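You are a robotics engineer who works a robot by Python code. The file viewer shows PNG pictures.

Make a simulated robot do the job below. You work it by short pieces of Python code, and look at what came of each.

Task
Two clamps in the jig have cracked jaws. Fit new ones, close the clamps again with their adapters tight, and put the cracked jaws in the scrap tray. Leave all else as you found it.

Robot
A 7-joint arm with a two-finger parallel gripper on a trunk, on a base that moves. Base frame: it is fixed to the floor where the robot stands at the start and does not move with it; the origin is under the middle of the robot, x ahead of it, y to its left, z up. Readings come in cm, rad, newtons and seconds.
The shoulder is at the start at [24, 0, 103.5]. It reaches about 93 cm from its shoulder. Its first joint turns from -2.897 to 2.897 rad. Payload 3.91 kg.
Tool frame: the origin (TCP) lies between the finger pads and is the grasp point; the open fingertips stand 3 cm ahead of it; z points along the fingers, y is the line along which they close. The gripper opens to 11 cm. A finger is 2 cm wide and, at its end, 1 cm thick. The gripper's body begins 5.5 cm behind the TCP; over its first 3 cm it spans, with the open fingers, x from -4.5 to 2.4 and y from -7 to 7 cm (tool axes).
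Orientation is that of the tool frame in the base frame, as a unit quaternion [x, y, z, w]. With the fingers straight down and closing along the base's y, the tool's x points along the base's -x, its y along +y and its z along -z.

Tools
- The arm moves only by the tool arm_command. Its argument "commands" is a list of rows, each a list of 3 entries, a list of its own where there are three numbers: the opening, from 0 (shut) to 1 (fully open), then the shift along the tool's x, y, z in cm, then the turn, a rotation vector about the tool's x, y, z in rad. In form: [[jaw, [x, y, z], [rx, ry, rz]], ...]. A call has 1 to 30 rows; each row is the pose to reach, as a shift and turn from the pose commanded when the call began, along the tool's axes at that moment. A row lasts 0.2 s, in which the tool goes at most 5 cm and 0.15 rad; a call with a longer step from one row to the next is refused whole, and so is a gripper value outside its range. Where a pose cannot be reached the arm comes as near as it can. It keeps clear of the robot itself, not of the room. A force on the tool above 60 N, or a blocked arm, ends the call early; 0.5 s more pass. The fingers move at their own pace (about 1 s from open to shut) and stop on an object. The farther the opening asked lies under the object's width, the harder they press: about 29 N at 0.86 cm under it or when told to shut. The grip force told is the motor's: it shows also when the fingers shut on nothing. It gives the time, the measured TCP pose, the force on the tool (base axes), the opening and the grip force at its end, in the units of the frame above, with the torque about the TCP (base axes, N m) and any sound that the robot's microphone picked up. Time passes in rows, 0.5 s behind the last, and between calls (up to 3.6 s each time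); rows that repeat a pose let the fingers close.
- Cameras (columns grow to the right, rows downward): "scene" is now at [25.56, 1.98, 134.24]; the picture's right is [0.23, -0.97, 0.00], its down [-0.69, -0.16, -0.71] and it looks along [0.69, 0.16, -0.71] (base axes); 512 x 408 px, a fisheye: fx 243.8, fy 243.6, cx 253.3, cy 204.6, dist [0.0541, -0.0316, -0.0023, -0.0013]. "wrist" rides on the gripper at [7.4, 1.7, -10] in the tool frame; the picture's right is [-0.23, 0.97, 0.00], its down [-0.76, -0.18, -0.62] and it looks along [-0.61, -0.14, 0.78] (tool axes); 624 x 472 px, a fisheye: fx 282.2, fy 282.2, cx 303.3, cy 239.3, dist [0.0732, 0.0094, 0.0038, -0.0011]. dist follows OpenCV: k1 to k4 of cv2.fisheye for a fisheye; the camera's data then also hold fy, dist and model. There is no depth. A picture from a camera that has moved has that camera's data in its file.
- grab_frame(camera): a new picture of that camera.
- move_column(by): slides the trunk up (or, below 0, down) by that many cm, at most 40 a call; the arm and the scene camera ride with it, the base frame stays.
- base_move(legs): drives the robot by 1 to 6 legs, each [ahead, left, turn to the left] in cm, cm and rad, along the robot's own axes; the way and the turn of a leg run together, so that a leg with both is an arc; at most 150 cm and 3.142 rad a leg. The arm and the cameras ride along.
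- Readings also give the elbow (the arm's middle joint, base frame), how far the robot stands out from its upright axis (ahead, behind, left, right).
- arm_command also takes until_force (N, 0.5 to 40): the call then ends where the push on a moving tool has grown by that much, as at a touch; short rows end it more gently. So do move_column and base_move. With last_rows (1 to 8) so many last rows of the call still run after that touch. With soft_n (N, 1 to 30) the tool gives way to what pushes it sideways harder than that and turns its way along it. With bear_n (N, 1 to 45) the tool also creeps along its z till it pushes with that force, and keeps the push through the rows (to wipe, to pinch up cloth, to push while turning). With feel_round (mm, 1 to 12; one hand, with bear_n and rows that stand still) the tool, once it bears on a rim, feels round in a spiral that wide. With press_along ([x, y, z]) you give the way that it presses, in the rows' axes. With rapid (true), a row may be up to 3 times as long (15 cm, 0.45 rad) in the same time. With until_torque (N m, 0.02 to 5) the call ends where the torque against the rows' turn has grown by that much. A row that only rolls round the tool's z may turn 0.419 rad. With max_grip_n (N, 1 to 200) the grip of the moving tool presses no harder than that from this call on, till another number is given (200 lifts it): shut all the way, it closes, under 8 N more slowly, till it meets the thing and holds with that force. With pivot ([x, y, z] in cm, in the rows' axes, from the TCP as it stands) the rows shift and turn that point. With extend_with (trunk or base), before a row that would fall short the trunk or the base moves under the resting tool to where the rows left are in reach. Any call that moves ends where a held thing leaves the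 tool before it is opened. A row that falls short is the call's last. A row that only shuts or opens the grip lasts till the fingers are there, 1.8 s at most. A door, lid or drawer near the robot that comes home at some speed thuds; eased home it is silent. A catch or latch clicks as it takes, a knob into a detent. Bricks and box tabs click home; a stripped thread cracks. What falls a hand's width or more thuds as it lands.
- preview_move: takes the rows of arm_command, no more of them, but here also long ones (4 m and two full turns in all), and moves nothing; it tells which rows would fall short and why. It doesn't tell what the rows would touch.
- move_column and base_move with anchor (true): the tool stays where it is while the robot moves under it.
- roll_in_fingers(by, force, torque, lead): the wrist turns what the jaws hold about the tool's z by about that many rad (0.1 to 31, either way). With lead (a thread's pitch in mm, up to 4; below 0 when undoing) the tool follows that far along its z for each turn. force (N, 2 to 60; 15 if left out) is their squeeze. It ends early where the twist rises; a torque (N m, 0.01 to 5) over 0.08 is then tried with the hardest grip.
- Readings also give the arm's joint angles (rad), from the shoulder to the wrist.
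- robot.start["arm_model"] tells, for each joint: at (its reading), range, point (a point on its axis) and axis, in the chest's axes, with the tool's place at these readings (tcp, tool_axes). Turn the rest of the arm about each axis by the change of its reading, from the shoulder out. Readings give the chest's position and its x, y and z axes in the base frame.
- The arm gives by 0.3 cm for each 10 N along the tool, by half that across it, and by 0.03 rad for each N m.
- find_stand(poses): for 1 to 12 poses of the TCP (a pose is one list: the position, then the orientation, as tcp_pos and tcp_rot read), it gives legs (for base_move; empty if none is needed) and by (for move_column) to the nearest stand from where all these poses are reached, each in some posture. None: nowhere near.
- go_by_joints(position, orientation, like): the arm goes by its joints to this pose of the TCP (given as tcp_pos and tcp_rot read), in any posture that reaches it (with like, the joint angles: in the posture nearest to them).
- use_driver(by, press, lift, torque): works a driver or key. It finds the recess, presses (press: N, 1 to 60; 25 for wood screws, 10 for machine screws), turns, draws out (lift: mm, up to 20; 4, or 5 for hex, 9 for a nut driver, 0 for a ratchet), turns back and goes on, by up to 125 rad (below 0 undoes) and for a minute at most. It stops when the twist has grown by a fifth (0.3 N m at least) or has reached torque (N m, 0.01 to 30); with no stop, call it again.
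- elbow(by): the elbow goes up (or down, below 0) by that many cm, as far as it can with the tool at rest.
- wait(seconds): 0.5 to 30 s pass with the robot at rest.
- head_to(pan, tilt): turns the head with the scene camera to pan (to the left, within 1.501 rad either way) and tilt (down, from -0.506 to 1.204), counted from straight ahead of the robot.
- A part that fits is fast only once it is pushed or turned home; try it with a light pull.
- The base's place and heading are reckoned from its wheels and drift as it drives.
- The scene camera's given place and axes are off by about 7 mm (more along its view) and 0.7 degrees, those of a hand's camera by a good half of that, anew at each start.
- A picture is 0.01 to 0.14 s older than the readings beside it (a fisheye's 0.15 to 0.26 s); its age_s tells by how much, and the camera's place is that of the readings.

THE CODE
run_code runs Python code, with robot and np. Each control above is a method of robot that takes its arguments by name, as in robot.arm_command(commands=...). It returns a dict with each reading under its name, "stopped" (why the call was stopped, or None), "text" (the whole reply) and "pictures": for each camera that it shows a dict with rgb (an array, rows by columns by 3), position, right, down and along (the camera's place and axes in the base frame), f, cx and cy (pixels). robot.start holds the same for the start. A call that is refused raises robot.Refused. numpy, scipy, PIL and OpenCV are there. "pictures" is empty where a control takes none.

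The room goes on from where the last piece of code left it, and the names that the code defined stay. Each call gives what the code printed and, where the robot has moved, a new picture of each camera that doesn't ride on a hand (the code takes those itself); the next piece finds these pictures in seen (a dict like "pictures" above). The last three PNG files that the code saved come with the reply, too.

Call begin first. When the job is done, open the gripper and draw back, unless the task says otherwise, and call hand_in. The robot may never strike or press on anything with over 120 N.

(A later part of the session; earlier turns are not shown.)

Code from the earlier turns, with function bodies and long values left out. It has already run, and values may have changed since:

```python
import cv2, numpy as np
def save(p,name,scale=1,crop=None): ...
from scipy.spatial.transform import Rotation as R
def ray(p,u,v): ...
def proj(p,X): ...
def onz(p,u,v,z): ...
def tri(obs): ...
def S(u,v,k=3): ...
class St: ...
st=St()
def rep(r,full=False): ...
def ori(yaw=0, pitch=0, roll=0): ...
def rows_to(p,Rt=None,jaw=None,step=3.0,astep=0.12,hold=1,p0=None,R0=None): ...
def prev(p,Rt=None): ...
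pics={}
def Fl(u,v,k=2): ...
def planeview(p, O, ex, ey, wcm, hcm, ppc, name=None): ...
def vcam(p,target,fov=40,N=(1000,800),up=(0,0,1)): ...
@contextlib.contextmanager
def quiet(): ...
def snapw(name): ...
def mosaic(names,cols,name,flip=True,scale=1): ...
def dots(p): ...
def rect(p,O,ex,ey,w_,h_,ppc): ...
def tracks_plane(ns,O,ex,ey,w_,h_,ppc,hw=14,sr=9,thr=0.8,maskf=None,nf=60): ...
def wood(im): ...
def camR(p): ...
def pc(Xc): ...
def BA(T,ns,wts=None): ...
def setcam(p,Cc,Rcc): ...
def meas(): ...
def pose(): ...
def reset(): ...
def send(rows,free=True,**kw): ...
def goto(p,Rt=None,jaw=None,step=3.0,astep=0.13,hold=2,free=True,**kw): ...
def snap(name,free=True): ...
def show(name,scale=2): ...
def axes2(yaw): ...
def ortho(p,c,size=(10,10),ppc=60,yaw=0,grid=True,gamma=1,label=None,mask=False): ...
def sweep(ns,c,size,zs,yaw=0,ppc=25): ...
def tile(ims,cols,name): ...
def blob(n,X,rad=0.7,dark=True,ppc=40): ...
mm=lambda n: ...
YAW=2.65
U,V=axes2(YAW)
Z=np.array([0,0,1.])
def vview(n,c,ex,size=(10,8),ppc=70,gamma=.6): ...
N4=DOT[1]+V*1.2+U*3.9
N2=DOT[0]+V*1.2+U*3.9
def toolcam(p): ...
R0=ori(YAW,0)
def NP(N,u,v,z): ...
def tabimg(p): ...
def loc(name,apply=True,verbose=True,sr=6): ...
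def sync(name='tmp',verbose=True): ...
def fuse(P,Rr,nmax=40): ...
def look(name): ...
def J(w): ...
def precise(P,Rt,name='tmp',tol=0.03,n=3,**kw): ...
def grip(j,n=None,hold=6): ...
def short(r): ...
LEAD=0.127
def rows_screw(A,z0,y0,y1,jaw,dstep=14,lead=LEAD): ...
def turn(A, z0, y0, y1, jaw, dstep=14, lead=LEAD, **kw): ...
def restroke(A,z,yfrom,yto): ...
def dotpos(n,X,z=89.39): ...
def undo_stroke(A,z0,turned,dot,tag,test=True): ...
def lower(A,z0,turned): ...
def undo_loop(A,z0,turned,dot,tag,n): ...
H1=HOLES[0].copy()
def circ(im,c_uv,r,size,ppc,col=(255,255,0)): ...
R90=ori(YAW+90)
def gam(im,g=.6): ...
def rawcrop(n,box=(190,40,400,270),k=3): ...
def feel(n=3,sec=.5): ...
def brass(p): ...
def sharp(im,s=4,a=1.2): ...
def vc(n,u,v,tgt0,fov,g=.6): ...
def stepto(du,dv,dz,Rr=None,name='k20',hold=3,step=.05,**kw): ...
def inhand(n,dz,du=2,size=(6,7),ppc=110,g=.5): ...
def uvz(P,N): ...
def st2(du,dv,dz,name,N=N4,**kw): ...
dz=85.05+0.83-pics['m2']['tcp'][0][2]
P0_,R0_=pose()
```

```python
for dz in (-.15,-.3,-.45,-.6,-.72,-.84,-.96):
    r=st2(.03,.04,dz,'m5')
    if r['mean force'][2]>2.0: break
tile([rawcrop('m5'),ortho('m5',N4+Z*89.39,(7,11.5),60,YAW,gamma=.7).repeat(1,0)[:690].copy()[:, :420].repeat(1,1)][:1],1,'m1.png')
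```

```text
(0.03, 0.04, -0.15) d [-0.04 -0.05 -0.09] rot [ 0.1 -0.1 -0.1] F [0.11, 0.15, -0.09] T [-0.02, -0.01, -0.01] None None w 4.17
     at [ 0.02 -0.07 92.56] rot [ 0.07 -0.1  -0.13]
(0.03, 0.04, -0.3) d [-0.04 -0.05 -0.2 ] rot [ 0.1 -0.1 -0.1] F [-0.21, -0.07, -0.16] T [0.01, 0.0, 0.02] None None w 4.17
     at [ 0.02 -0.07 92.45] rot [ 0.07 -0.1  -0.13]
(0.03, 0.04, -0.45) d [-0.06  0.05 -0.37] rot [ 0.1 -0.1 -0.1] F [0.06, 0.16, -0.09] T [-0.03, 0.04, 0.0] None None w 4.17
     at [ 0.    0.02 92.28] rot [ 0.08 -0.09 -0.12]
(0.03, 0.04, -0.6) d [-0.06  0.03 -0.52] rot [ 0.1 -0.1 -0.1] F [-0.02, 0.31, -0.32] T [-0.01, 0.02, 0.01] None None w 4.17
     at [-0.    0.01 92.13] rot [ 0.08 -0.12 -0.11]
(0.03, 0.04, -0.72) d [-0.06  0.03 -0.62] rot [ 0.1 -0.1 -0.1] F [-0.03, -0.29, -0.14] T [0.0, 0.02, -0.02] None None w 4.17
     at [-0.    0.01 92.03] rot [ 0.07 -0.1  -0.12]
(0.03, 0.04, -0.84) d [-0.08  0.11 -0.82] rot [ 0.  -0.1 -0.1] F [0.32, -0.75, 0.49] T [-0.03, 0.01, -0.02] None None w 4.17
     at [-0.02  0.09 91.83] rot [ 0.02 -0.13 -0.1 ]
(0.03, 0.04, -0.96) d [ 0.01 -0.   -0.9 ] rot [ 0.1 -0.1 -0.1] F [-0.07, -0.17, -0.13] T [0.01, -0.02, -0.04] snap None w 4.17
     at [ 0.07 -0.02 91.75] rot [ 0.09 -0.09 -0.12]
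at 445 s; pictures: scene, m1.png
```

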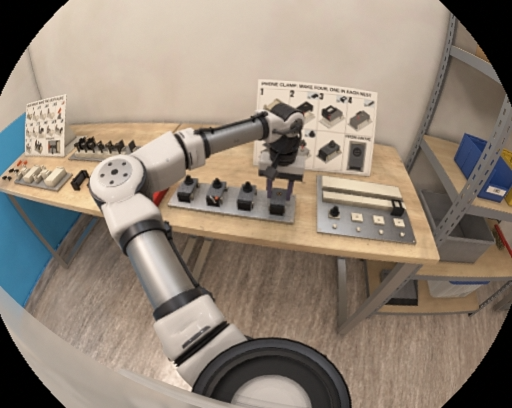

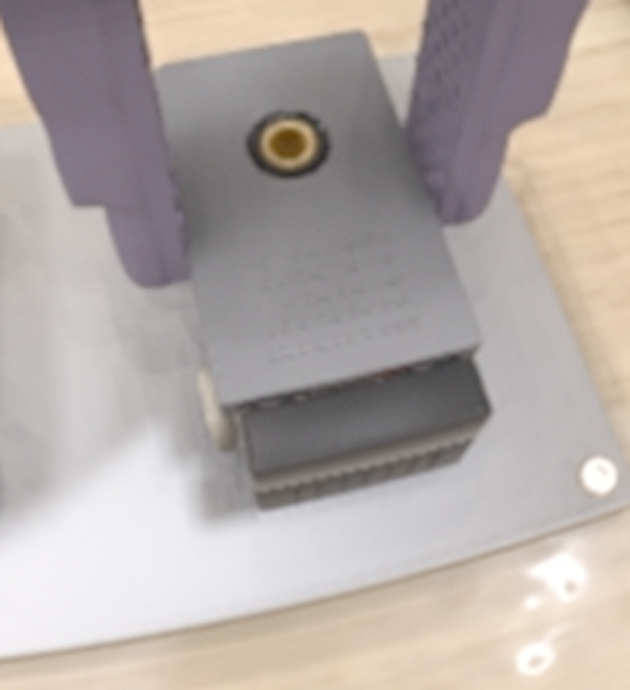

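```python
r=st2(.03,.02,-1.2,'m6')
r=st2(.03,.02,-0.95,'m6')
grip(J(5.6),hold=4)
with quiet():
    goto(NP(N4,0,0,95),R0,step=.8)
    goto(NP(N4,2.5,0,96),R0,hold=3)
sync('m7')
with quiet():
    goto(NP(N4,-6.2,0,95),R0,jaw=J(1.0),hold=4)
    goto(NP(N4,-6.0,0,91.3),R0,step=1,hold=3)
sync('m8')
r=goto(NP(N4,-5.15,0,91.3),R0,step=.05,until_force=1.8,free=False,hold=2)
look('m9');print(uvz(pics['m9']['tcp'][0],N4))
with quiet():
    goto(NP(N4,-6.2,0,91.3),R0,step=.3)
    goto(NP(N4,-6.2,0,96),R0,step=1.5)
    goto(NP(N4,2.5,0,96),R0,jaw=J(5.6),hold=4)
sync('m10')
tile([ortho(n,N4+Z*89.39-U*.5,(6,9),90,YAW,gamma=.6) for n in ['j1','m7','m10']],3,'m1.png')
```

```text
(0.03, 0.02, -1.2) d [ 0.    0.   -0.91] rot [ 0.1 -0.2 -0.1] F [0.01, 0.48, 4.86] T [0.01, 0.0, -0.02] None None w 4.17
     at [ 0.06 -0.02 91.74] rot [ 0.08 -0.17 -0.11]
(0.03, 0.02, -0.95) d [-0.  -0.  -0.9] rot [ 0.1 -0.1 -0.1] F [-0.02, 0.01, 0.21] T [0.02, 0.02, -0.01] None None w 4.17
     at [ 0.06 -0.02 91.75] rot [ 0.08 -0.1  -0.12]
t 450.1 p [74.57  5.84 91.77] rot(deg vs down) [-0.1  0.3  2.4] F [-1.0, -0.2, 0.5] T [0.02, 0.03, 0.01] w 5.57 gf 0.0 stop None
    ['mean force: [-0.18, -0.11, -0.04]', "joints allow a turn about the tool's z of: [3.665, -2.269]"]
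    meas-cmd [-0.04  0.02  0.07] [-0.1  0.3 -0.2]
sync m7 loc-belief [-0.21 -0.03  0.12] [-0.09  0.42 -0.13]
sync m8 loc-belief [0.15 0.03 0.05] [ 0.12 -0.26  0.24]
t 458.6 p [69.15  5.51 91.3 ] rot(deg vs down) [ 0.  -0.5  3. ] F [-1.3, 0.3, -1.5] T [-0.01, 0.03, -0.01] w 0.9 gf 0.0 stop stopped in row 12: the force on the tool changed by as much as was asked; the commanded pose now lies on the row's line, as far along as the tool got
    ["joints allow a turn about the tool's z of: [3.84, -2.269]", "stopped in row 12: the force on the tool changed by as much as was asked; the commanded pose now lies on the row's line, as far along as the tool got"]
    meas-cmd [-0.23 -0.07  0.  ] [ 0.  -0.5  0.3]
    (reset)
loc m9 109 dP [ 0.02  0.01 -0.05] dR [ 0.06  0.09 -0.04] sd [0.005 0.006 0.005] P [69.17  5.5  91.24] rot [ 0.13 -0.24  2.91]
[-5.36 -0.07 91.24]
sync m10 loc-belief [ 0.01  0.07 -0.12] [-0.06  0.33 -0.23]
at 463 s; pictures: scene, m1.png
```

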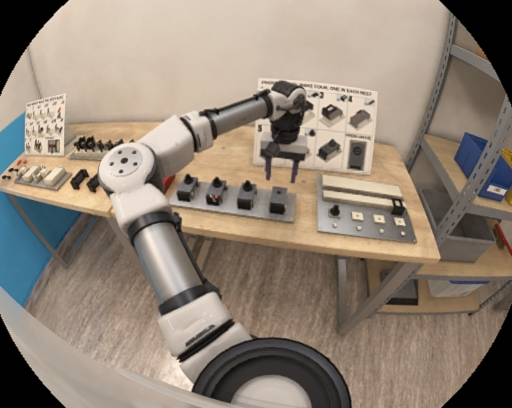

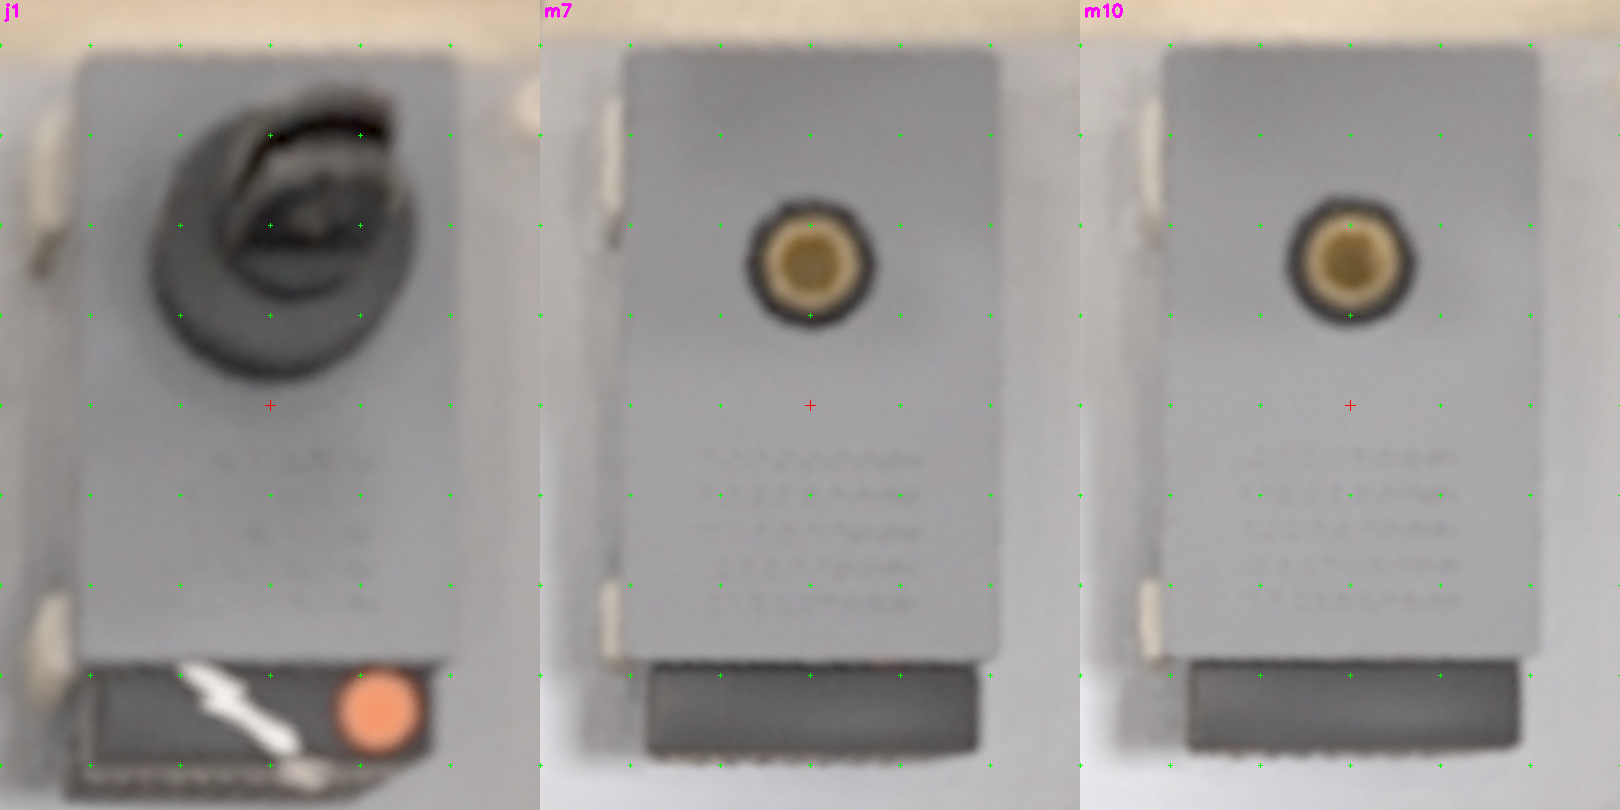

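```python
with quiet():
    goto(NP(N4,0,-6,98),ori(YAW+45),jaw=J(4.0))
    goto(H1+Z*95,R90,hold=3)
sync('h0')
precise(H1+Z*91.5,R90,'h1',n=1,step=1)
with quiet(): r=goto(H1+Z*89.75,R90,step=.4,hold=3)
rep(r);look('h2')
r=grip(0,25)
with quiet():
    goto(pose()[0]+Z*1,step=.2,free=False)
    goto(pose()[0]+Z*6,step=1.5)
    A4=NP(N4,1.10,-0.01,0)
    goto(A4+Z*96,R90)
    goto(A4+Z*94,R90,step=.7,hold=3)
sync('h3')
def inhand_ad(n):
    P=pics[n]['tcp'][0]
    return [circ(ortho(n,P-Z*dz,(4,4),120,YAW,gamma=.6),(0,0),1.37,(4,4),120) for dz in (2.5,3.1)]
tile(inhand_ad('a8')+inhand_ad('h3'),4,'m1.png')
```

```text
sync h0 loc-belief [ 0.08 -0.05  0.06] [ 0.05 -0.08  0.41]
sync h1 loc-belief [ 0.02  0.01 -0.01] [-0.01 -0.1  -0.22]
t 468.0 p [ 74.08 -10.48  91.52] rot(deg vs down) [-0.3 -0.1 92.4] F [0.0, 0.9, -0.3] T [-0.01, 0.0, 0.01] w 3.97 gf 0.1 stop None
    ['mean force: [0.05, -0.12, 0.05]', "joints allow a turn about the tool's z of: [5.585, -0.349]"]
t 469.7 p [ 73.86 -10.49  89.8 ] rot(deg vs down) [-0.3 -0.1 92.4] F [0.6, 0.0, 0.3] T [0.01, 0.02, 0.0] w 3.97 gf 0.1 stop None
    ['mean force: [0.02, 0.12, -0.11]', "joints allow a turn about the tool's z of: [5.585, -0.349]"]
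loc h2 15 dP [ 0.02 -0.01  0.01] dR [ 0.08  0.07 -0.04] sd [0.02  0.016 0.024] P [ 73.95 -10.51  89.78] rot [-0.1  -0.11 92.34]
t 471.7 p [ 73.88 -10.49  89.81] rot(deg vs down) [-0.1 -0.1 92.8] F [0.3, -0.1, 0.2] T [0.0, -0.02, 0.0] w 2.68 gf 23.2 stop None
    ['mean force: [0.15, -0.03, -0.04]', "joints allow a turn about the tool's z of: [5.585, -0.349]"]
    meas-cmd [-0.15  0.03  0.06] [ 0.  -0.2  0.2]
sync h3 loc-belief [-0.11  0.05 -0.13] [ 0.04 -0.21  0.24]
at 478 s; pictures: scene, m1.png
```

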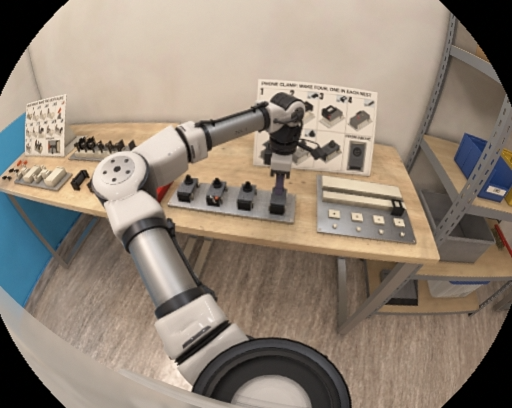

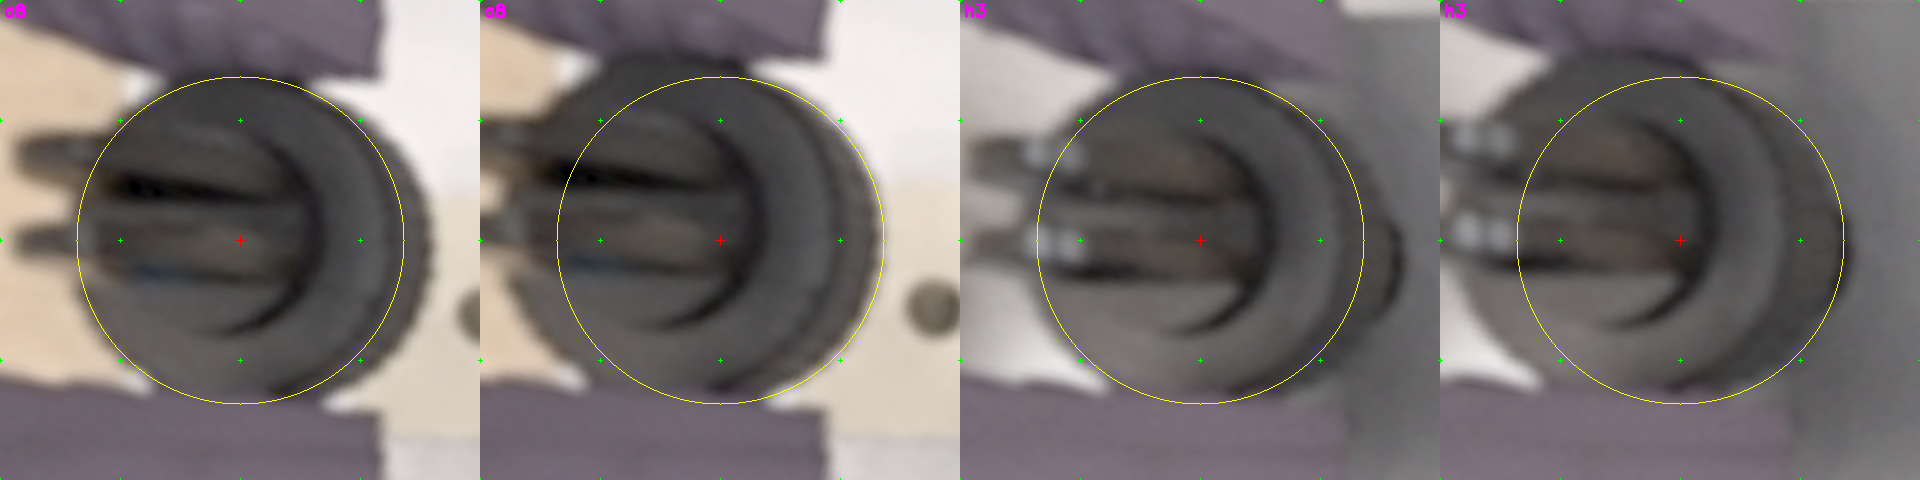

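```python
OFF=np.array([-0.09,0,0.])
def rows_screw(A,z0,y0,y1,jaw,dstep=14,lead=LEAD):
    p0,Rr=pose();n=int(np.ceil(abs(y1-y0)/dstep));rows=[]
    for i in range(1,n+1):
        y=y0+(y1-y0)*i/n;P=A+Z*(z0+lead*(y-y0)/360)-ori(YAW+y).apply(OFF)
        e=(Rr.inv()*ori(YAW+y)).as_rotvec()
        rows.append([jaw,Rr.inv().apply(P-p0).tolist(),e.tolist()])
    return rows
T0=A4-R90.apply(OFF)
with quiet(): goto(T0+Z*93.5,R90,step=.15,hold=3)
look('h4');print(uvz(pics['h4']['tcp'][0],N4),uvz(T0,N4))
```

```text
loc h4 103 dP [-0.05 -0.02  0.03] dR [ 0.08  0.02 -0.02] sd [0.008 0.009 0.006] P [75.66  5.81 93.56] rot [ 0.19  0.25 92.39]
[ 1.14 -0.05 93.56] [ 1.1 -0.1  0. ]
at 479 s; pictures: scene
```

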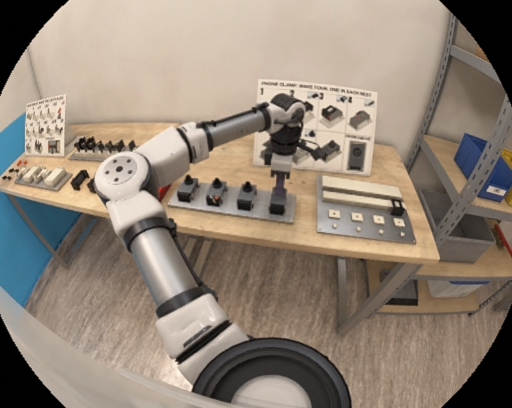

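```python
P0_,R0_=pose();Rj=R0_
def st2(du,dv,dz,name,N=N4,**kw):
    r=stepto(du,dv,dz,Rj,name=name,**kw);P,Rr=pics[name]['tcp'];print('     at',uvz(P,N),'rot',np.degrees((Rr*Rj.inv()).as_rotvec()).round(2));return r
for dz in (-.2,-.35,-.5,-.62,-.74,-.86):
    r=st2(-.02,-.03,dz,'h5')
    if r['mean force'][2]>1.5: break
```

```text
(-0.02, -0.03, -0.2) d [ 0.06 -0.05 -0.04] rot [-0.1  0.3 -0.3] F [-0.29, -0.08, 0.12] T [0.01, 0.02, -0.01] None None w 2.68
     at [ 1.16 -0.15 93.45] rot [-0.06  0.27 -0.25]
(-0.02, -0.03, -0.35) d [ 0.06 -0.05 -0.15] rot [-0.1  0.3 -0.2] F [0.11, -0.14, 0.18] T [-0.02, -0.03, 0.02] None None w 2.68
     at [ 1.16 -0.15 93.35] rot [-0.05  0.28 -0.25]
(-0.02, -0.03, -0.5) d [ 0.06 -0.11 -0.31] rot [-0.1  0.3 -0.2] F [0.02, -0.3, -0.1] T [-0.02, 0.0, 0.03] None None w 2.68
     at [ 1.16 -0.21 93.19] rot [-0.06  0.26 -0.24]
(-0.02, -0.03, -0.62) d [ 0.03 -0.04 -0.49] rot [-0.1  0.3 -0.2] F [-0.57, 0.44, -0.32] T [0.02, 0.02, 0.0] None None w 2.68
     at [ 1.13 -0.14 93.01] rot [-0.05  0.31 -0.25]
(-0.02, -0.03, -0.74) d [-0.01 -0.03 -0.58] rot [-0.   0.5 -0.2] F [-2.16, 0.83, -0.31] T [0.05, 0.13, 0.01] None None w 2.68
     at [ 1.09 -0.13 92.92] rot [-0.02  0.46 -0.23]
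(-0.02, -0.03, -0.86) d [-0.01 -0.01 -0.61] rot [-0.1  0.4 -0.2] F [-0.14, 0.52, 2.11] T [-0.05, 0.11, -0.01] None None w 2.68
     at [ 1.09 -0.11 92.89] rot [-0.11  0.43 -0.23]
at 487 s; pictures: scene
```

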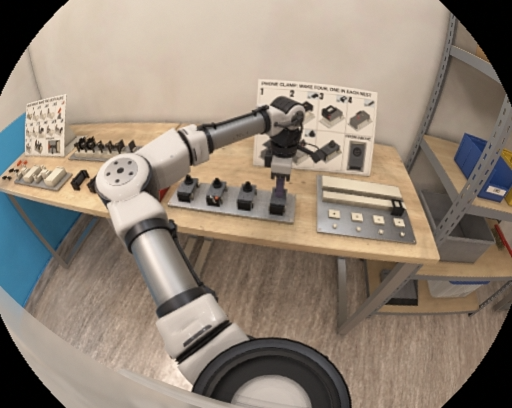

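```python
A4c=A4-U*.04-V*.02
z=92.70;y=90
for i in range(4):
    r=turn(A4c,z,y,y-45,0,dstep=9);z-=LEAD/8;y-=45
    with quiet(): look('h6')
    P,Rr=pics['h6']['tcp'];print('   yaw',y,uvz(P,N4),np.degrees((Rr*ori(YAW+y).inv()).as_rotvec()).round(2))
    if abs(r['torque'][2])>.12 or np.linalg.norm(r['mean force'])>7: break
save(vcam(pics['h6'],A4+Z*90,45,(900,700))['rgb'],'m1.png')
```

```text
t 488.7 p [75.5, 5.8, 92.9] F [-0.73, 0.9, 0.41] T [0.06, 0.03, 0.01] w 2.68 gf 22.3 stop None []
   yaw 45 [ 1.05 -0.03 92.9 ] [-0.23  0.39 -0.23]
t 490.2 p [75.51, 5.84, 92.88] F [-0.94, 1.81, -0.69] T [0.16, 0.02, -0.03] w 2.68 gf 23.5 stop None []
   yaw 0 [ 1.05  0.03 92.89] [-0.17  0.3  -0.35]
t 491.7 p [75.53, 5.84, 92.78] F [0.91, 1.21, 2.11] T [0.13, -0.1, 0.0] w 2.68 gf 23.2 stop None []
   yaw -45 [ 1.04  0.03 92.84] [ 0.1 -0.1  0.1]
t 493.2 p [75.63, 5.94, 92.77] F [-0.21, -0.05, 2.81] T [0.03, -0.05, 0.0] w 2.68 gf 22.9 stop None []
   yaw -90 [ 1.1   0.07 92.83] [-0.12 -0.09  0.05]
at 493 s; pictures: scene, m1.png
```

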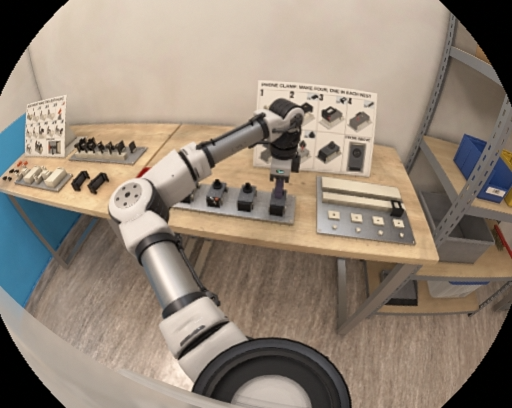

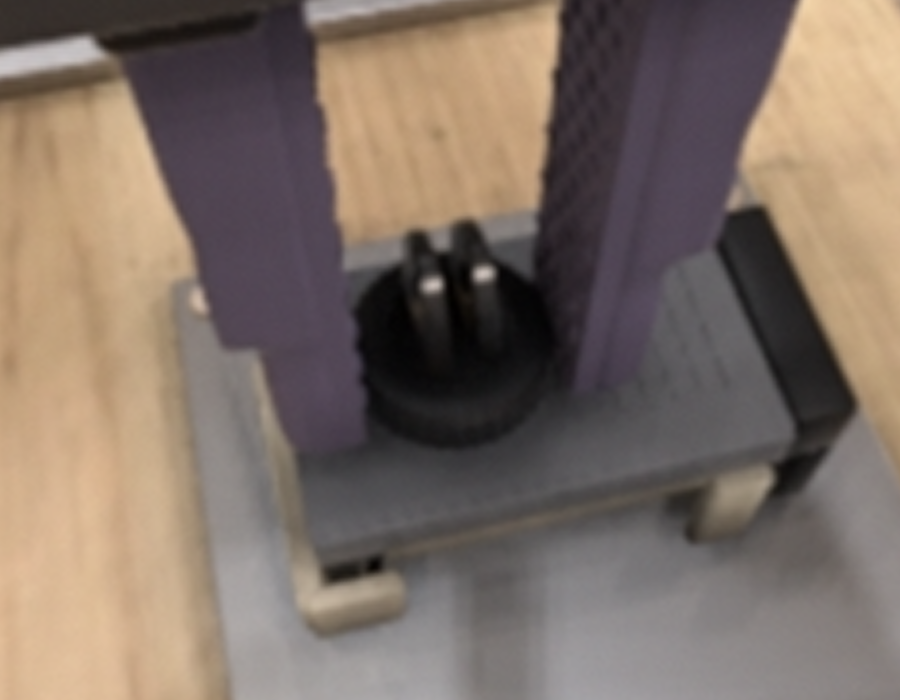

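```python
OFF=np.zeros(3)
def regrip(A,z,yfrom,yto=90,name='h7',force=29):
    with quiet():
        grip(J(3.7),hold=3)
        if yfrom!=yto: turn(A,z,yfrom,yto,J(3.7),dstep=22,lead=0)
        snap(name,free=False);o=loc(name)
        if o is not None:
            st.cp=st.cp+0.5*(o[0]-st.cp);st.cR=R.from_rotvec(.5*(o[1]*st.cR.inv()).as_rotvec())*st.cR
        goto(A+Z*z,ori(YAW+yto),hold=2,free=False)
        r=grip(0,force,hold=4)
    short(r)
def cur_yaw():
    e=(meas()[1]*R0.inv()).as_matrix();return np.degrees(np.arctan2(e[1,0],e[0,0]))
def do_stroke(A,gap,y0,N,name='h8'):
    regrip(A,92.55+gap,y0)
    r=turn(A,92.55+gap-.03,90,-90,0,dstep=9,until_torque=0.09)
    y=cur_yaw()
    with quiet(): look(name)
    print('   yaw',round(y,1),uvz(pics[name]['tcp'][0],N))
    return r,y,max(0,gap-LEAD*(90-y)/360)
gap=0.29;y=-90;done=180
for i in range(4):
    r,y,gap=do_stroke(A4,gap,y,N4);done+=90-y
    print('done',done,'gap',gap)
    if r['stopped']: break
save(vcam(pics['h8'],A4+Z*90,45,(900,700))['rgb'],'m1.png')
```

```text
Traceback (most recent call last):
  File "code72", line 16, in do_stroke
    regrip(A,92.55+gap,y0)
    ~~~~~~^^^^^^^^^^^^^^^^
  File "code72", line 6, in regrip
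    if yfrom!=yto: turn(A,z,yfrom,yto,J(3.7),dstep=22,lead=0)
                   ~~~~^^^^^^^^^^^^^^^^^^^^^^^^^^^^^^^^^^^^^^
  File "code23", line 16, in turn
    with quiet(): r=send(rows+[rows[-1]]*2,free=False,**kw)
                    ~~~~^^^^^^^^^^^^^^^^^^^^^^^^^^^^^^^^^^^
  File "code13", line 20, in send
    r=robot.arm_command(commands=rows,**kw); rep(r); st.jaw=rows[-1][0]
Refused: row 1 steps farther than a row can; nothing moved
at 494 s; pictures: scene
```

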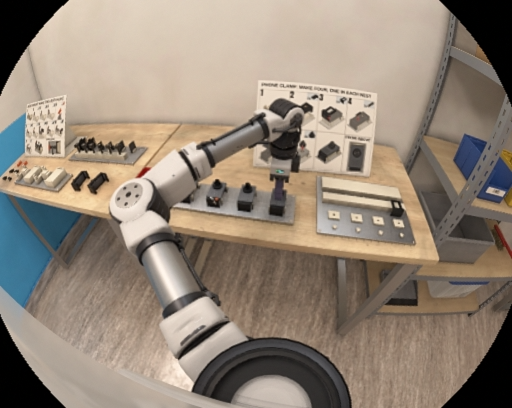

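```python
def regrip(A,z,yfrom,yto=90,name='h7',force=29):
    with quiet():
        grip(J(3.7),hold=3)
        goto(A+Z*z,ori(YAW+yfrom),hold=1,free=False)
        if yfrom!=yto: turn(A,z,yfrom,yto,J(3.7),dstep=22,lead=0)
        snap(name,free=False);o=loc(name)
        if o is not None:
            st.cp=st.cp+0.5*(o[0]-st.cp);st.cR=R.from_rotvec(.5*(o[1]*st.cR.inv()).as_rotvec())*st.cR
        goto(A+Z*z,ori(YAW+yto),hold=2,free=False)
        r=grip(0,force,hold=4)
    short(r)
def do_stroke(A,gap,y0,N,name='h8'):
    regrip(A,92.55+gap,y0)
    r=turn(A,92.55+gap-.03,90,-90,0,dstep=8.2,until_torque=0.09)
    y=cur_yaw()
    with quiet(): look(name)
    print('   yaw',round(y,1),uvz(pics[name]['tcp'][0],N))
    return r,y,max(0,gap-LEAD*(90-y)/360)
gap=0.29;y=-90;done=180
for i in range(4):
    r,y,gap=do_stroke(A4,gap,y,N4);done+=90-y
    print('done',done,'gap',gap)
    if r['stopped']: break
save(vcam(pics['h8'],A4+Z*90,45,(900,700))['rgb'],'m1.png')
```

```text
t 500.7 p [75.7, 5.79, 92.82] F [-0.68, -0.11, 0.19] T [0.0, 0.05, 0.0] w 2.67 gf 28.8 stop None []
t 503.4 p [75.65, 5.78, 92.74] F [0.14, -0.23, -0.62] T [-0.01, -0.01, 0.03] w 2.67 gf 29.0 stop None []
t 506.2 p [75.66, 5.8, 92.76] F [-1.33, -0.71, 0.15] T [-0.01, 0.03, 0.03] w 2.67 gf 28.7 stop None []
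   yaw -90.0 [ 1.15  0.   92.82]
done 359.97450542057015 gap 0.22650899392107662
t 513.3 p [75.64, 5.91, 92.65] F [-0.41, 0.07, 0.12] T [-0.02, 0.0, 0.02] w 2.67 gf 28.9 stop None []
t 516.0 p [75.61, 5.88, 92.61] F [-0.33, 0.77, 0.14] T [0.05, 0.01, 0.06] w 2.67 gf 28.4 stop None []
t 518.7 p [75.66, 5.9, 92.59] F [-2.1, -0.43, -0.1] T [-0.03, 0.13, 0.0] w 2.67 gf 29.5 stop None []
   yaw -89.9 [ 1.14  0.01 92.68]
done 539.8694704014829 gap 0.16304604794169908
t 526.0 p [75.53, 5.82, 92.65] F [-0.58, -0.14, 0.17] T [-0.03, 0.03, 0.0] w 2.68 gf 29.2 stop None []
t 528.7 p [75.52, 5.8, 92.61] F [-1.34, -0.67, 0.09] T [0.0, -0.05, 0.04] w 2.68 gf 28.5 stop None []
t 531.5 p [75.66, 5.82, 92.55] F [-0.48, -0.17, 1.04] T [0.02, 0.03, 0.02] w 2.68 gf 28.8 stop None []
   yaw -90.1 [ 1.07  0.01 92.63]
done 719.9266103807055 gap 0.09952589022680666
t 539.1 p [75.58, 5.85, 92.66] F [-0.05, 0.06, 0.08] T [0.02, 0.03, 0.02] w 2.67 gf 28.9 stop None []
t 541.8 p [75.52, 5.8, 92.69] F [-1.69, -0.12, 2.15] T [-0.02, 0.13, 0.03] w 2.67 gf 28.9 stop None []
t 544.6 p [75.54, 5.78, 92.65] F [-0.24, -0.19, 2.03] T [0.03, -0.03, 0.03] w 2.67 gf 29.2 stop None []
   yaw -90.1 [ 1.11  0.03 92.62]
done 900.0629793336315 gap 0.03597778229063556
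at 545 s; pictures: scene, m1.png
```

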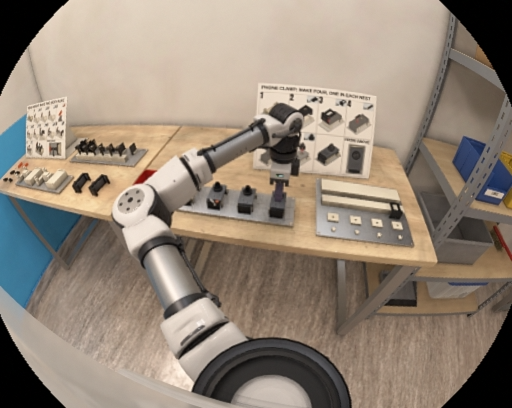

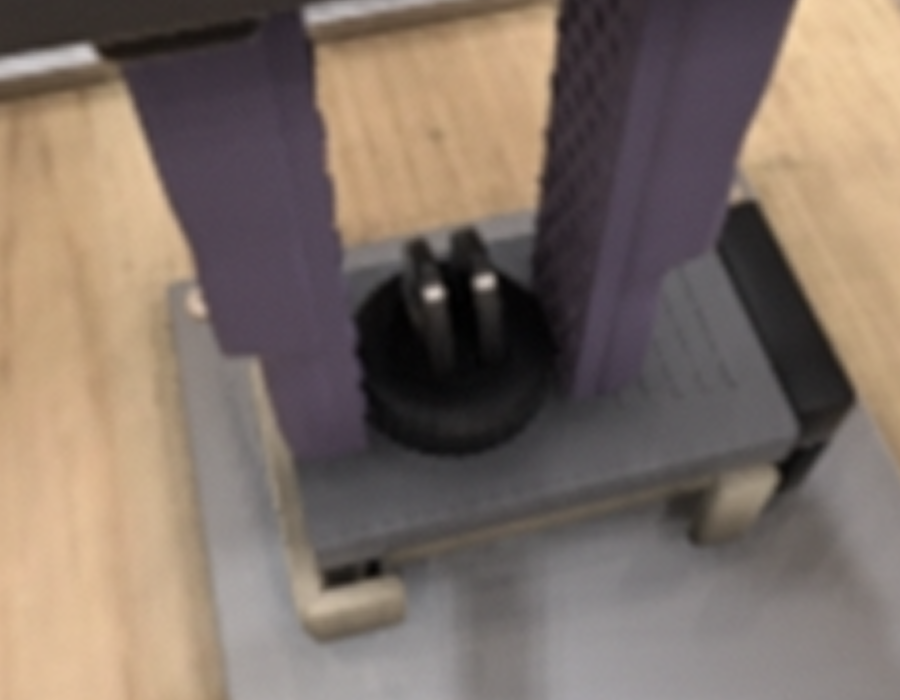

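```python
for i in range(2):
    r,y,gap=do_stroke(A4,gap,y,N4);done+=90-y
    print('done',done,'gap',gap)
    if r['stopped']: break
print(feel(3))
save(vcam(pics['h8'],A4+Z*90,45,(900,700))['rgb'],'m1.png')
```

```text
t 551.8 p [75.65, 5.86, 92.64] F [-0.73, -0.22, 0.1] T [-0.03, 0.02, -0.02] w 2.65 gf 29.1 stop None []
t 554.5 p [75.63, 5.86, 92.6] F [-0.25, -0.54, -0.1] T [0.02, -0.01, -0.02] w 2.65 gf 29.5 stop None []
t 557.1 p [75.65, 5.9, 92.62] F [-0.3, 0.6, 0.3] T [0.02, -0.01, -0.05] w 2.65 gf 29.5 stop stopped in row 8: the torque grew by the amount asked; the commanded pose is now the measured one []
   yaw -57.6 [ 1.06 -0.01 92.54]
done 1047.6368647297895 gap 0
(array([ 0.2 ,  0.8 , -0.17]), array([ 0.033,  0.023, -0.043]))
at 559 s; pictures: scene, m1.png
```

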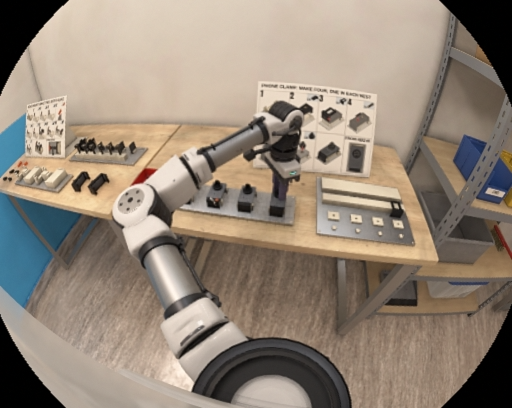

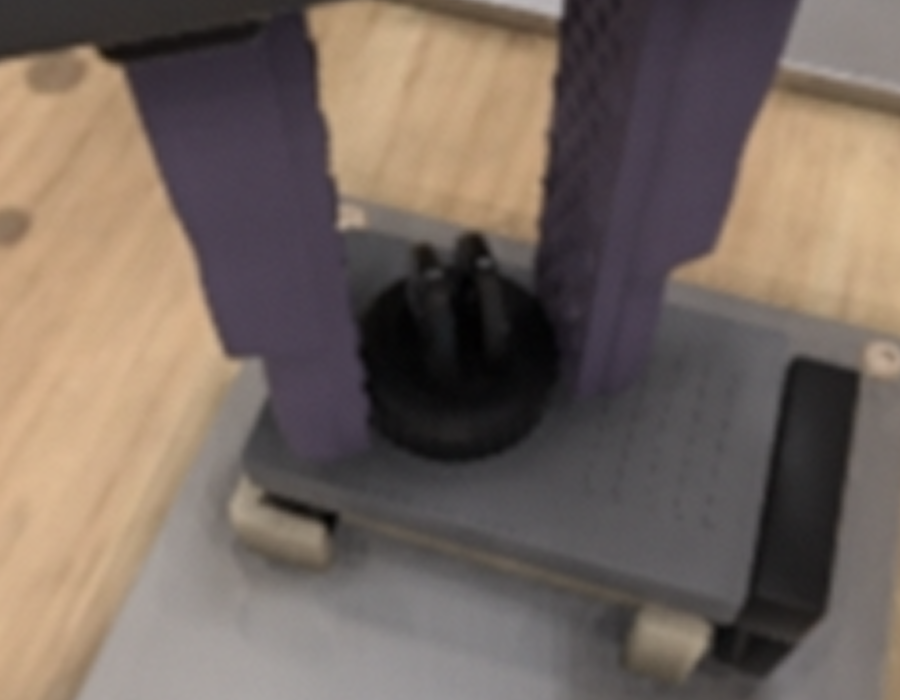

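```python
def tighten(target=0.2,stepdeg=4,nmax=14):
    tot=0
    for i in range(nmax):
        a=np.radians(stepdeg)
        with quiet(): r=send([[0,[0,0,0],[0,0,a/2]],[0,[0,0,0],[0,0,a]],[0,[0,0,0],[0,0,a]]],free=False)
        F,T=feel(3);tot+=stepdeg
        print(tot,'yaw',round(cur_yaw(),1),'F',F,'T',T,r.get('heard'))
        if T[2]>=target: break
    return tot
tighten(0.2)
look('h9');save(vcam(pics['h9'],A4+Z*90,45,(900,700))['rgb'],'m1.png')
```

```text
4 yaw -61.3 F [ 0.38 -0.11  0.15] T [0.    0.01  0.043] None
8 yaw -65.2 F [-0.1  -0.29 -0.33] T [-0.01   0.013  0.033] None
12 yaw -69.1 F [-0.57  2.39 -0.12] T [0.107 0.027 0.04 ] None
16 yaw -73.4 F [-0.1  -0.21  0.02] T [-0.007  0.01   0.04 ] None
20 yaw -77.1 F [-0.25 -0.09  0.18] T [-0.02   0.01   0.067] None
24 yaw -81.2 F [-0.15 -0.22  0.17] T [-0.003 -0.017  0.053] None
28 yaw -85.2 F [-0.1  -0.03  0.31] T [0.    0.    0.067] None
32 yaw -88.9 F [-0.36 -0.11 -0.11] T [-0.027  0.03   0.057] None
36 yaw -93.2 F [-0.18 -0.02  0.07] T [-0.003 -0.003  0.077] None
40 yaw -97.3 F [ 0.26 -2.1  -0.15] T [-0.097  0.01   0.13 ] None
44 yaw -101.4 F [-0.08 -0.25 -0.03] T [-0.003  0.017  0.09 ] None
48 yaw -105.2 F [-2.31 -0.7   0.07] T [-0.033  0.127  0.067] None
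52 yaw -109.3 F [-0.21 -0.16 -0.05] T [-0.023  0.037  0.083] None
56 yaw -113.3 F [ 0.19 -1.39  0.13] T [-0.12 -0.04  0.11] None
loc h9 81 dP [ 0.04 -0.01  0.04] dR [-0.05  0.06 -0.02] sd [0.011 0.008 0.006] P [75.59  5.85 92.69] rot [  -0.54   -0.28 -110.65]
at 591 s; pictures: scene, m1.png
```

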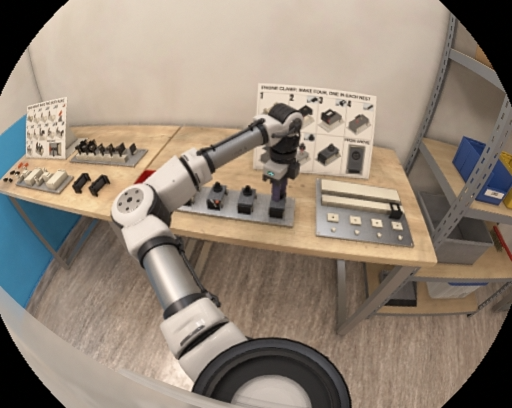

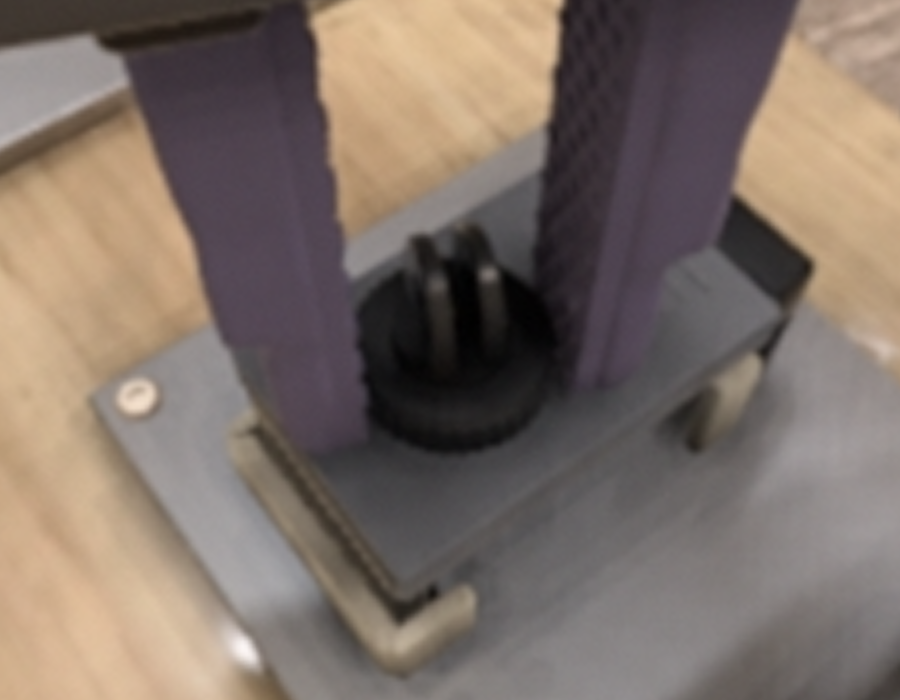

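```python
sync('h9')
with quiet(): r=goto(A4+Z*92.5,ori(YAW-113.3),step=.05,free=False)
short(r)
regrip(A4,92.55,-113.3,66.7)
tighten(0.2,6,14)
look('h10');save(vcam(pics['h10'],A4+Z*90,45,(900,700))['rgb'],'m1.png')
```

```text
sync h9 loc-belief [-0.06 -0.05  0.07] [-0.1   0.18  0.28]
t 592.0 p [75.57, 5.79, 92.55] F [-1.75, -0.29, 1.79] T [-0.01, 0.2, 0.03] w 2.65 gf 29.1 stop None []
t 599.4 p [75.65, 5.89, 92.46] F [0.13, -0.07, -0.02] T [-0.02, -0.02, -0.03] w 2.65 gf 29.0 stop None ['heard: snap']
6 yaw 60.8 F [ 0.01 -0.16 -0.02] T [0.    0.013 0.097] None
12 yaw 55.0 F [-0.21  0.83  0.31] T [0.04  0.057 0.08 ] None
18 yaw 48.8 F [ 0.35 -0.07  2.13] T [-0.037  0.077  0.103] None
24 yaw 42.9 F [-0.03  0.12 -0.1 ] T [0.01  0.003 0.117] None
30 yaw 37.0 F [-0.49  2.44 -0.05] T [0.113 0.06  0.12 ] None
36 yaw 31.1 F [0.46 0.17 2.67] T [-0.033  0.087  0.123] None
42 yaw 24.8 F [0.09 2.14 2.71] T [0.07  0.023 0.133] None
48 yaw 18.9 F [-2.55  0.7   1.87] T [0.017 0.097 0.17 ] None
54 yaw 13.0 F [-0.1  -0.12  0.15] T [-0.02   0.013  0.19 ] None
60 yaw 6.9 F [-0.04 -0.4  -0.17] T [0.03  0.    0.163] None
66 yaw 1.0 F [ 1.03 -2.65  0.16] T [-0.053 -0.013  0.317] None
loc h10 131 dP [-0.    0.07  0.03] dR [-0.01 -0.02 -0.01] sd [0.007 0.006 0.006] P [75.62  5.85 92.52] rot [-0.11 -0.17  3.67]
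at 625 s; pictures: scene, m1.png
```

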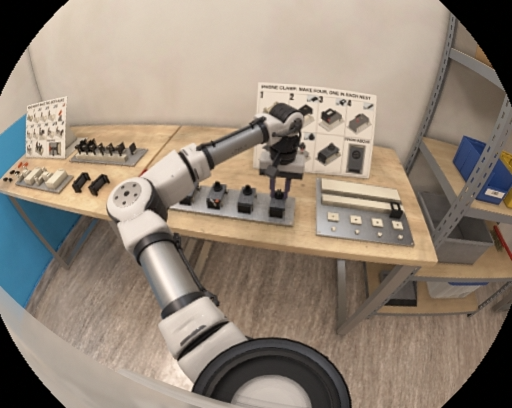

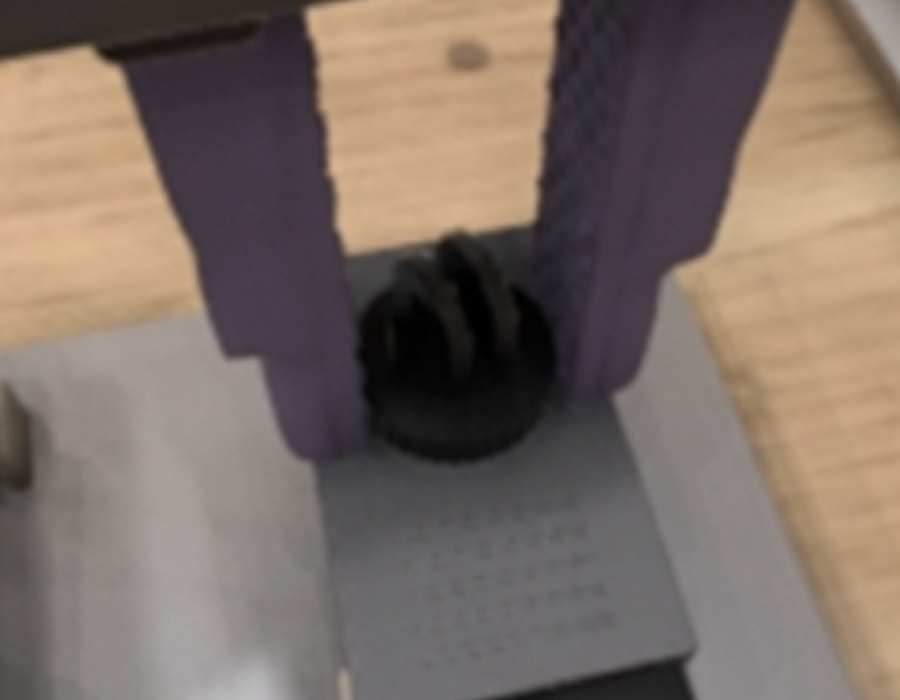

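```python
with quiet():
    grip(J(4.0),hold=3)
    goto(A4+Z*96.5,R0,step=1)
    goto(NP(N4,5.5,-1.8,96.5),ori(YAW,-8),jaw=J(8),hold=3)
sync('h11')
with quiet():
    goto(NP(N4,0,-1,99),ori(YAW,10),jaw=1)
    goto([69.5,4.5,95.3],ori(2.5,40),hold=3)
sync('h12')
with quiet(): goto([69.5,5,100],ori(2.5,15))
tile([ortho('h11',N4+Z*91.5+V*4.5,(14,9),60,YAW,gamma=.55)[:540,:840],np.hstack([vview(n,N4+U*1.1+Z*90,-V,(6,7.72),70)[:540] for n in ['q2','h12']])],1,'m1.png')
```

```text
sync h11 loc-belief [-0.05  0.09  0.01] [ 0.05  0.14 -0.  ]
sync h12 loc-belief [ 0.05  0.01 -0.14] [-0.13 -0.29 -0.12]
at 633 s; pictures: scene, m1.png
```

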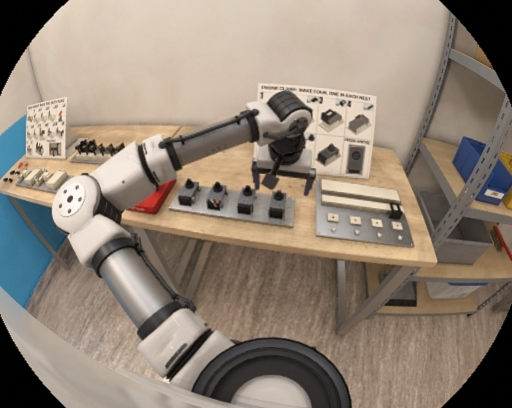

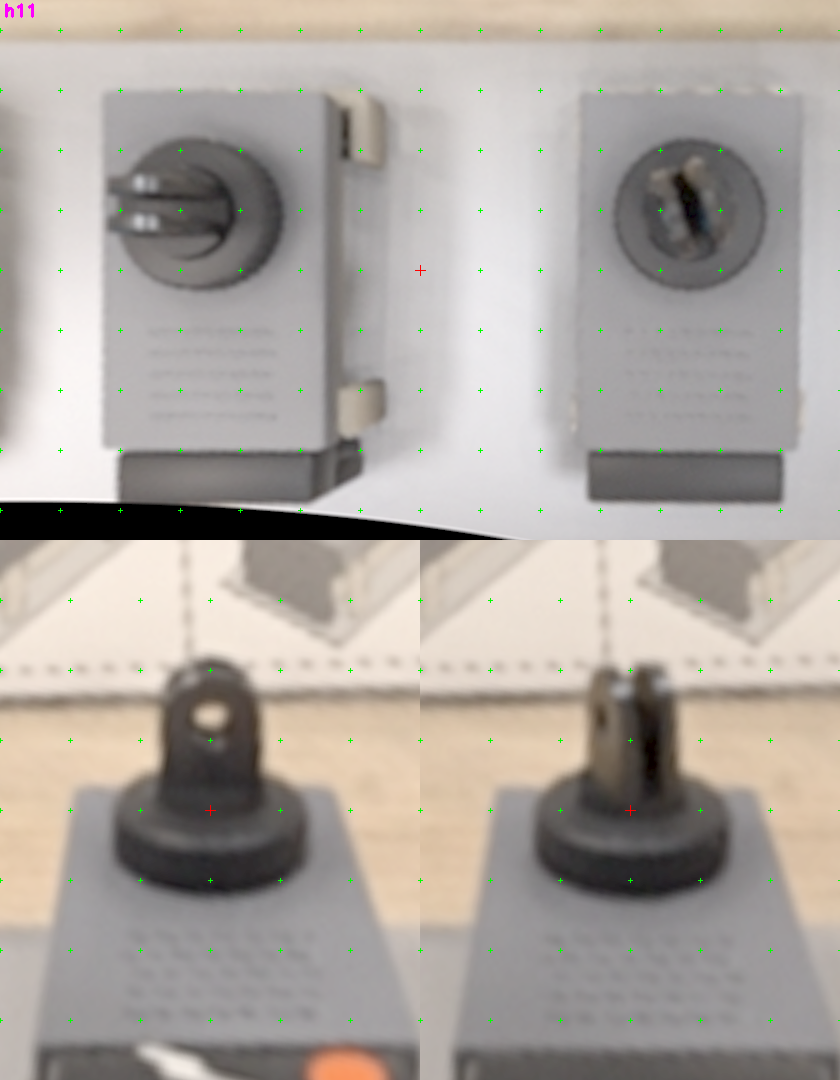

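```python
with quiet():
    goto(A4+Z*98,ori(YAW+20),jaw=J(2.6))
    goto(A4+Z*95.8,ori(YAW+20),step=1,hold=3)
sync('h13')
with quiet(): r=goto(A4+Z*93.55,ori(YAW+20),step=.6,hold=3)
r=grip(0,29);look('h14')
print(feel(3))
tighten(0.24,2,12)
look('h15')
tile([vcam(pics[n],A4+Z*90.5,35,(800,700))['rgb'] for n in ['h14','h15']],2,'m1.png')
```

```text
sync h13 loc-belief [-0.05 -0.06  0.1 ] [-0.02  0.16  0.19]
t 639.1 p [75.72  5.78 93.52] rot(deg vs down) [ 0.  -0.5 22.3] F [0.0, 1.1, 1.1] T [0.02, -0.01, -0.04] w 0.82 gf 28.9 stop None
    ['mean force: [-0.41, 0.44, 1.26]', "joints allow a turn about the tool's z of: [4.014, -1.92]"]
    meas-cmd [ 0.1  -0.07 -0.03] [ 0.1 -0.4 -0.4]
loc h14 106 dP [-0.06 -0.01 -0.05] dR [0.   0.03 0.01] sd [0.009 0.006 0.007] P [75.64  5.84 93.52] rot [ 0.08 -0.42 22.33]
(array([-0.27,  0.91,  1.65]), array([ 0.007, -0.047, -0.023]))
2 yaw 18.0 F [0.17 0.55 0.09] T [0.04  0.023 0.117] None
4 yaw 16.5 F [-0.01 -0.38  0.14] T [-0.007  0.033  0.327] None
loc h15 105 dP [-0.1   0.03  0.06] dR [ 0.05 -0.01  0.08] sd [0.01  0.007 0.01 ] P [75.66  5.85 93.53] rot [ 0.25 -0.37 19.24]
at 645 s; pictures: scene, m1.png
```

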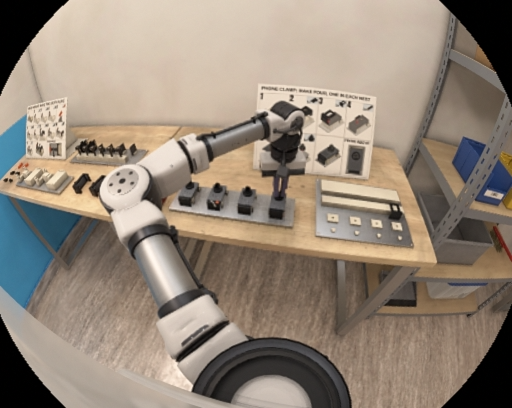

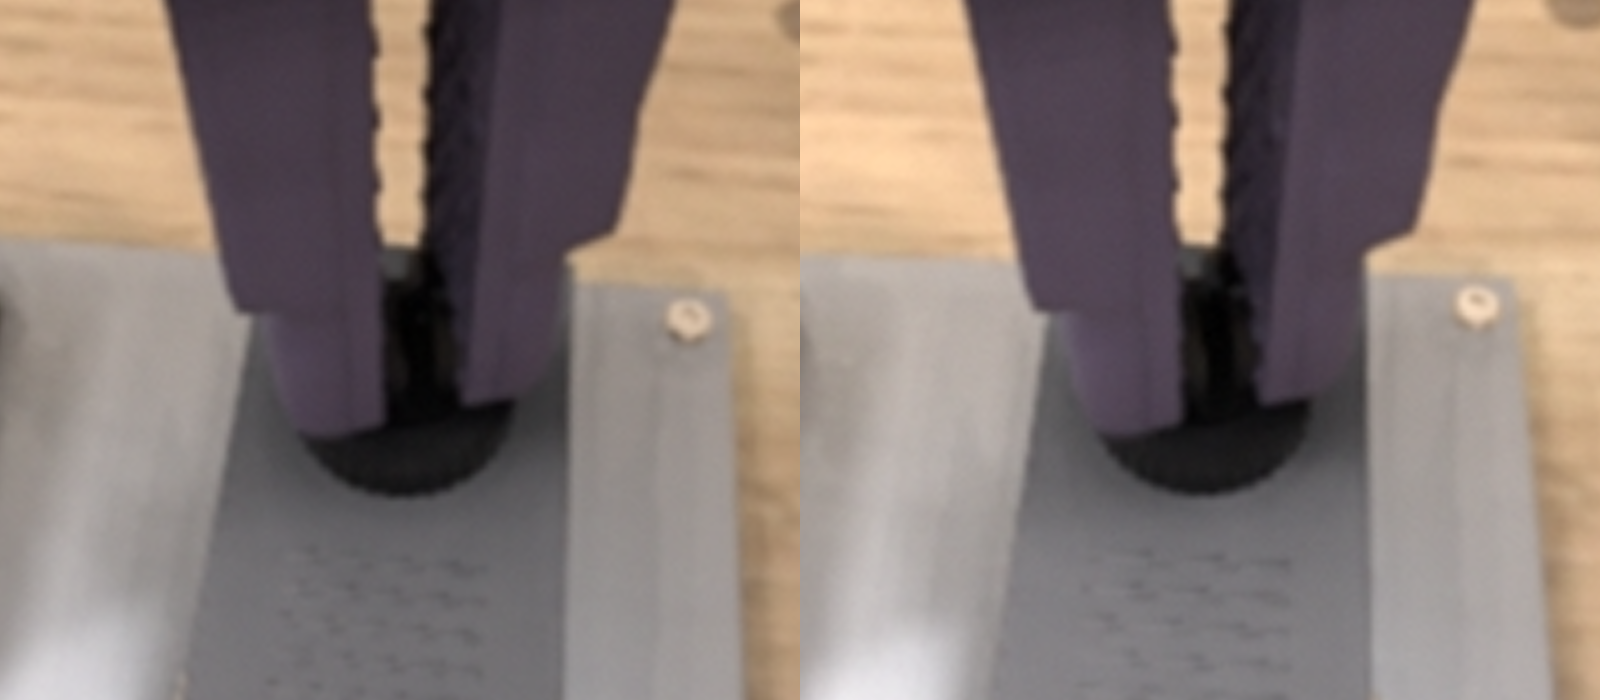

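```python
with quiet():
    grip(J(2.6),hold=3)
    goto(A4+Z*98,ori(YAW+17),step=1)
    goto(NP(N2,5.5,-1.8,98),ori(YAW,-6),jaw=J(8),hold=3)
sync('d0')
A2=NP(N2,1.09,0.0,0)
with quiet():
    goto(A2+Z*97,ori(YAW-90),jaw=J(4.2))
    goto(A2+Z*94.2,ori(YAW-90),step=1,hold=3)
sync('d1')
tile([circ(ortho('d0',A2+Z*z,(5,5),120,YAW,gamma=.6),(0,0),1.37,(5,5),120) for z in (90.0,)]+[circ(ortho('d1',A2+Z*z,(5,5),120,YAW,gamma=.6),(0,0),1.37,(5,5),120) for z in (90.0,89.4)],3,'m1.png')
print(st.r['joint angles'])
```

```text
sync d0 loc-belief [-0.14 -0.14 -0.04] [ 0.15 -0.02 -0.04]
sync d1 loc-belief [0.06 0.11 0.04] [-0.26 -0.21  0.07]
[-1.203, 1.646, 1.395, 1.52, -1.639, -1.745, 1.192]
at 654 s; pictures: scene, m1.png
```

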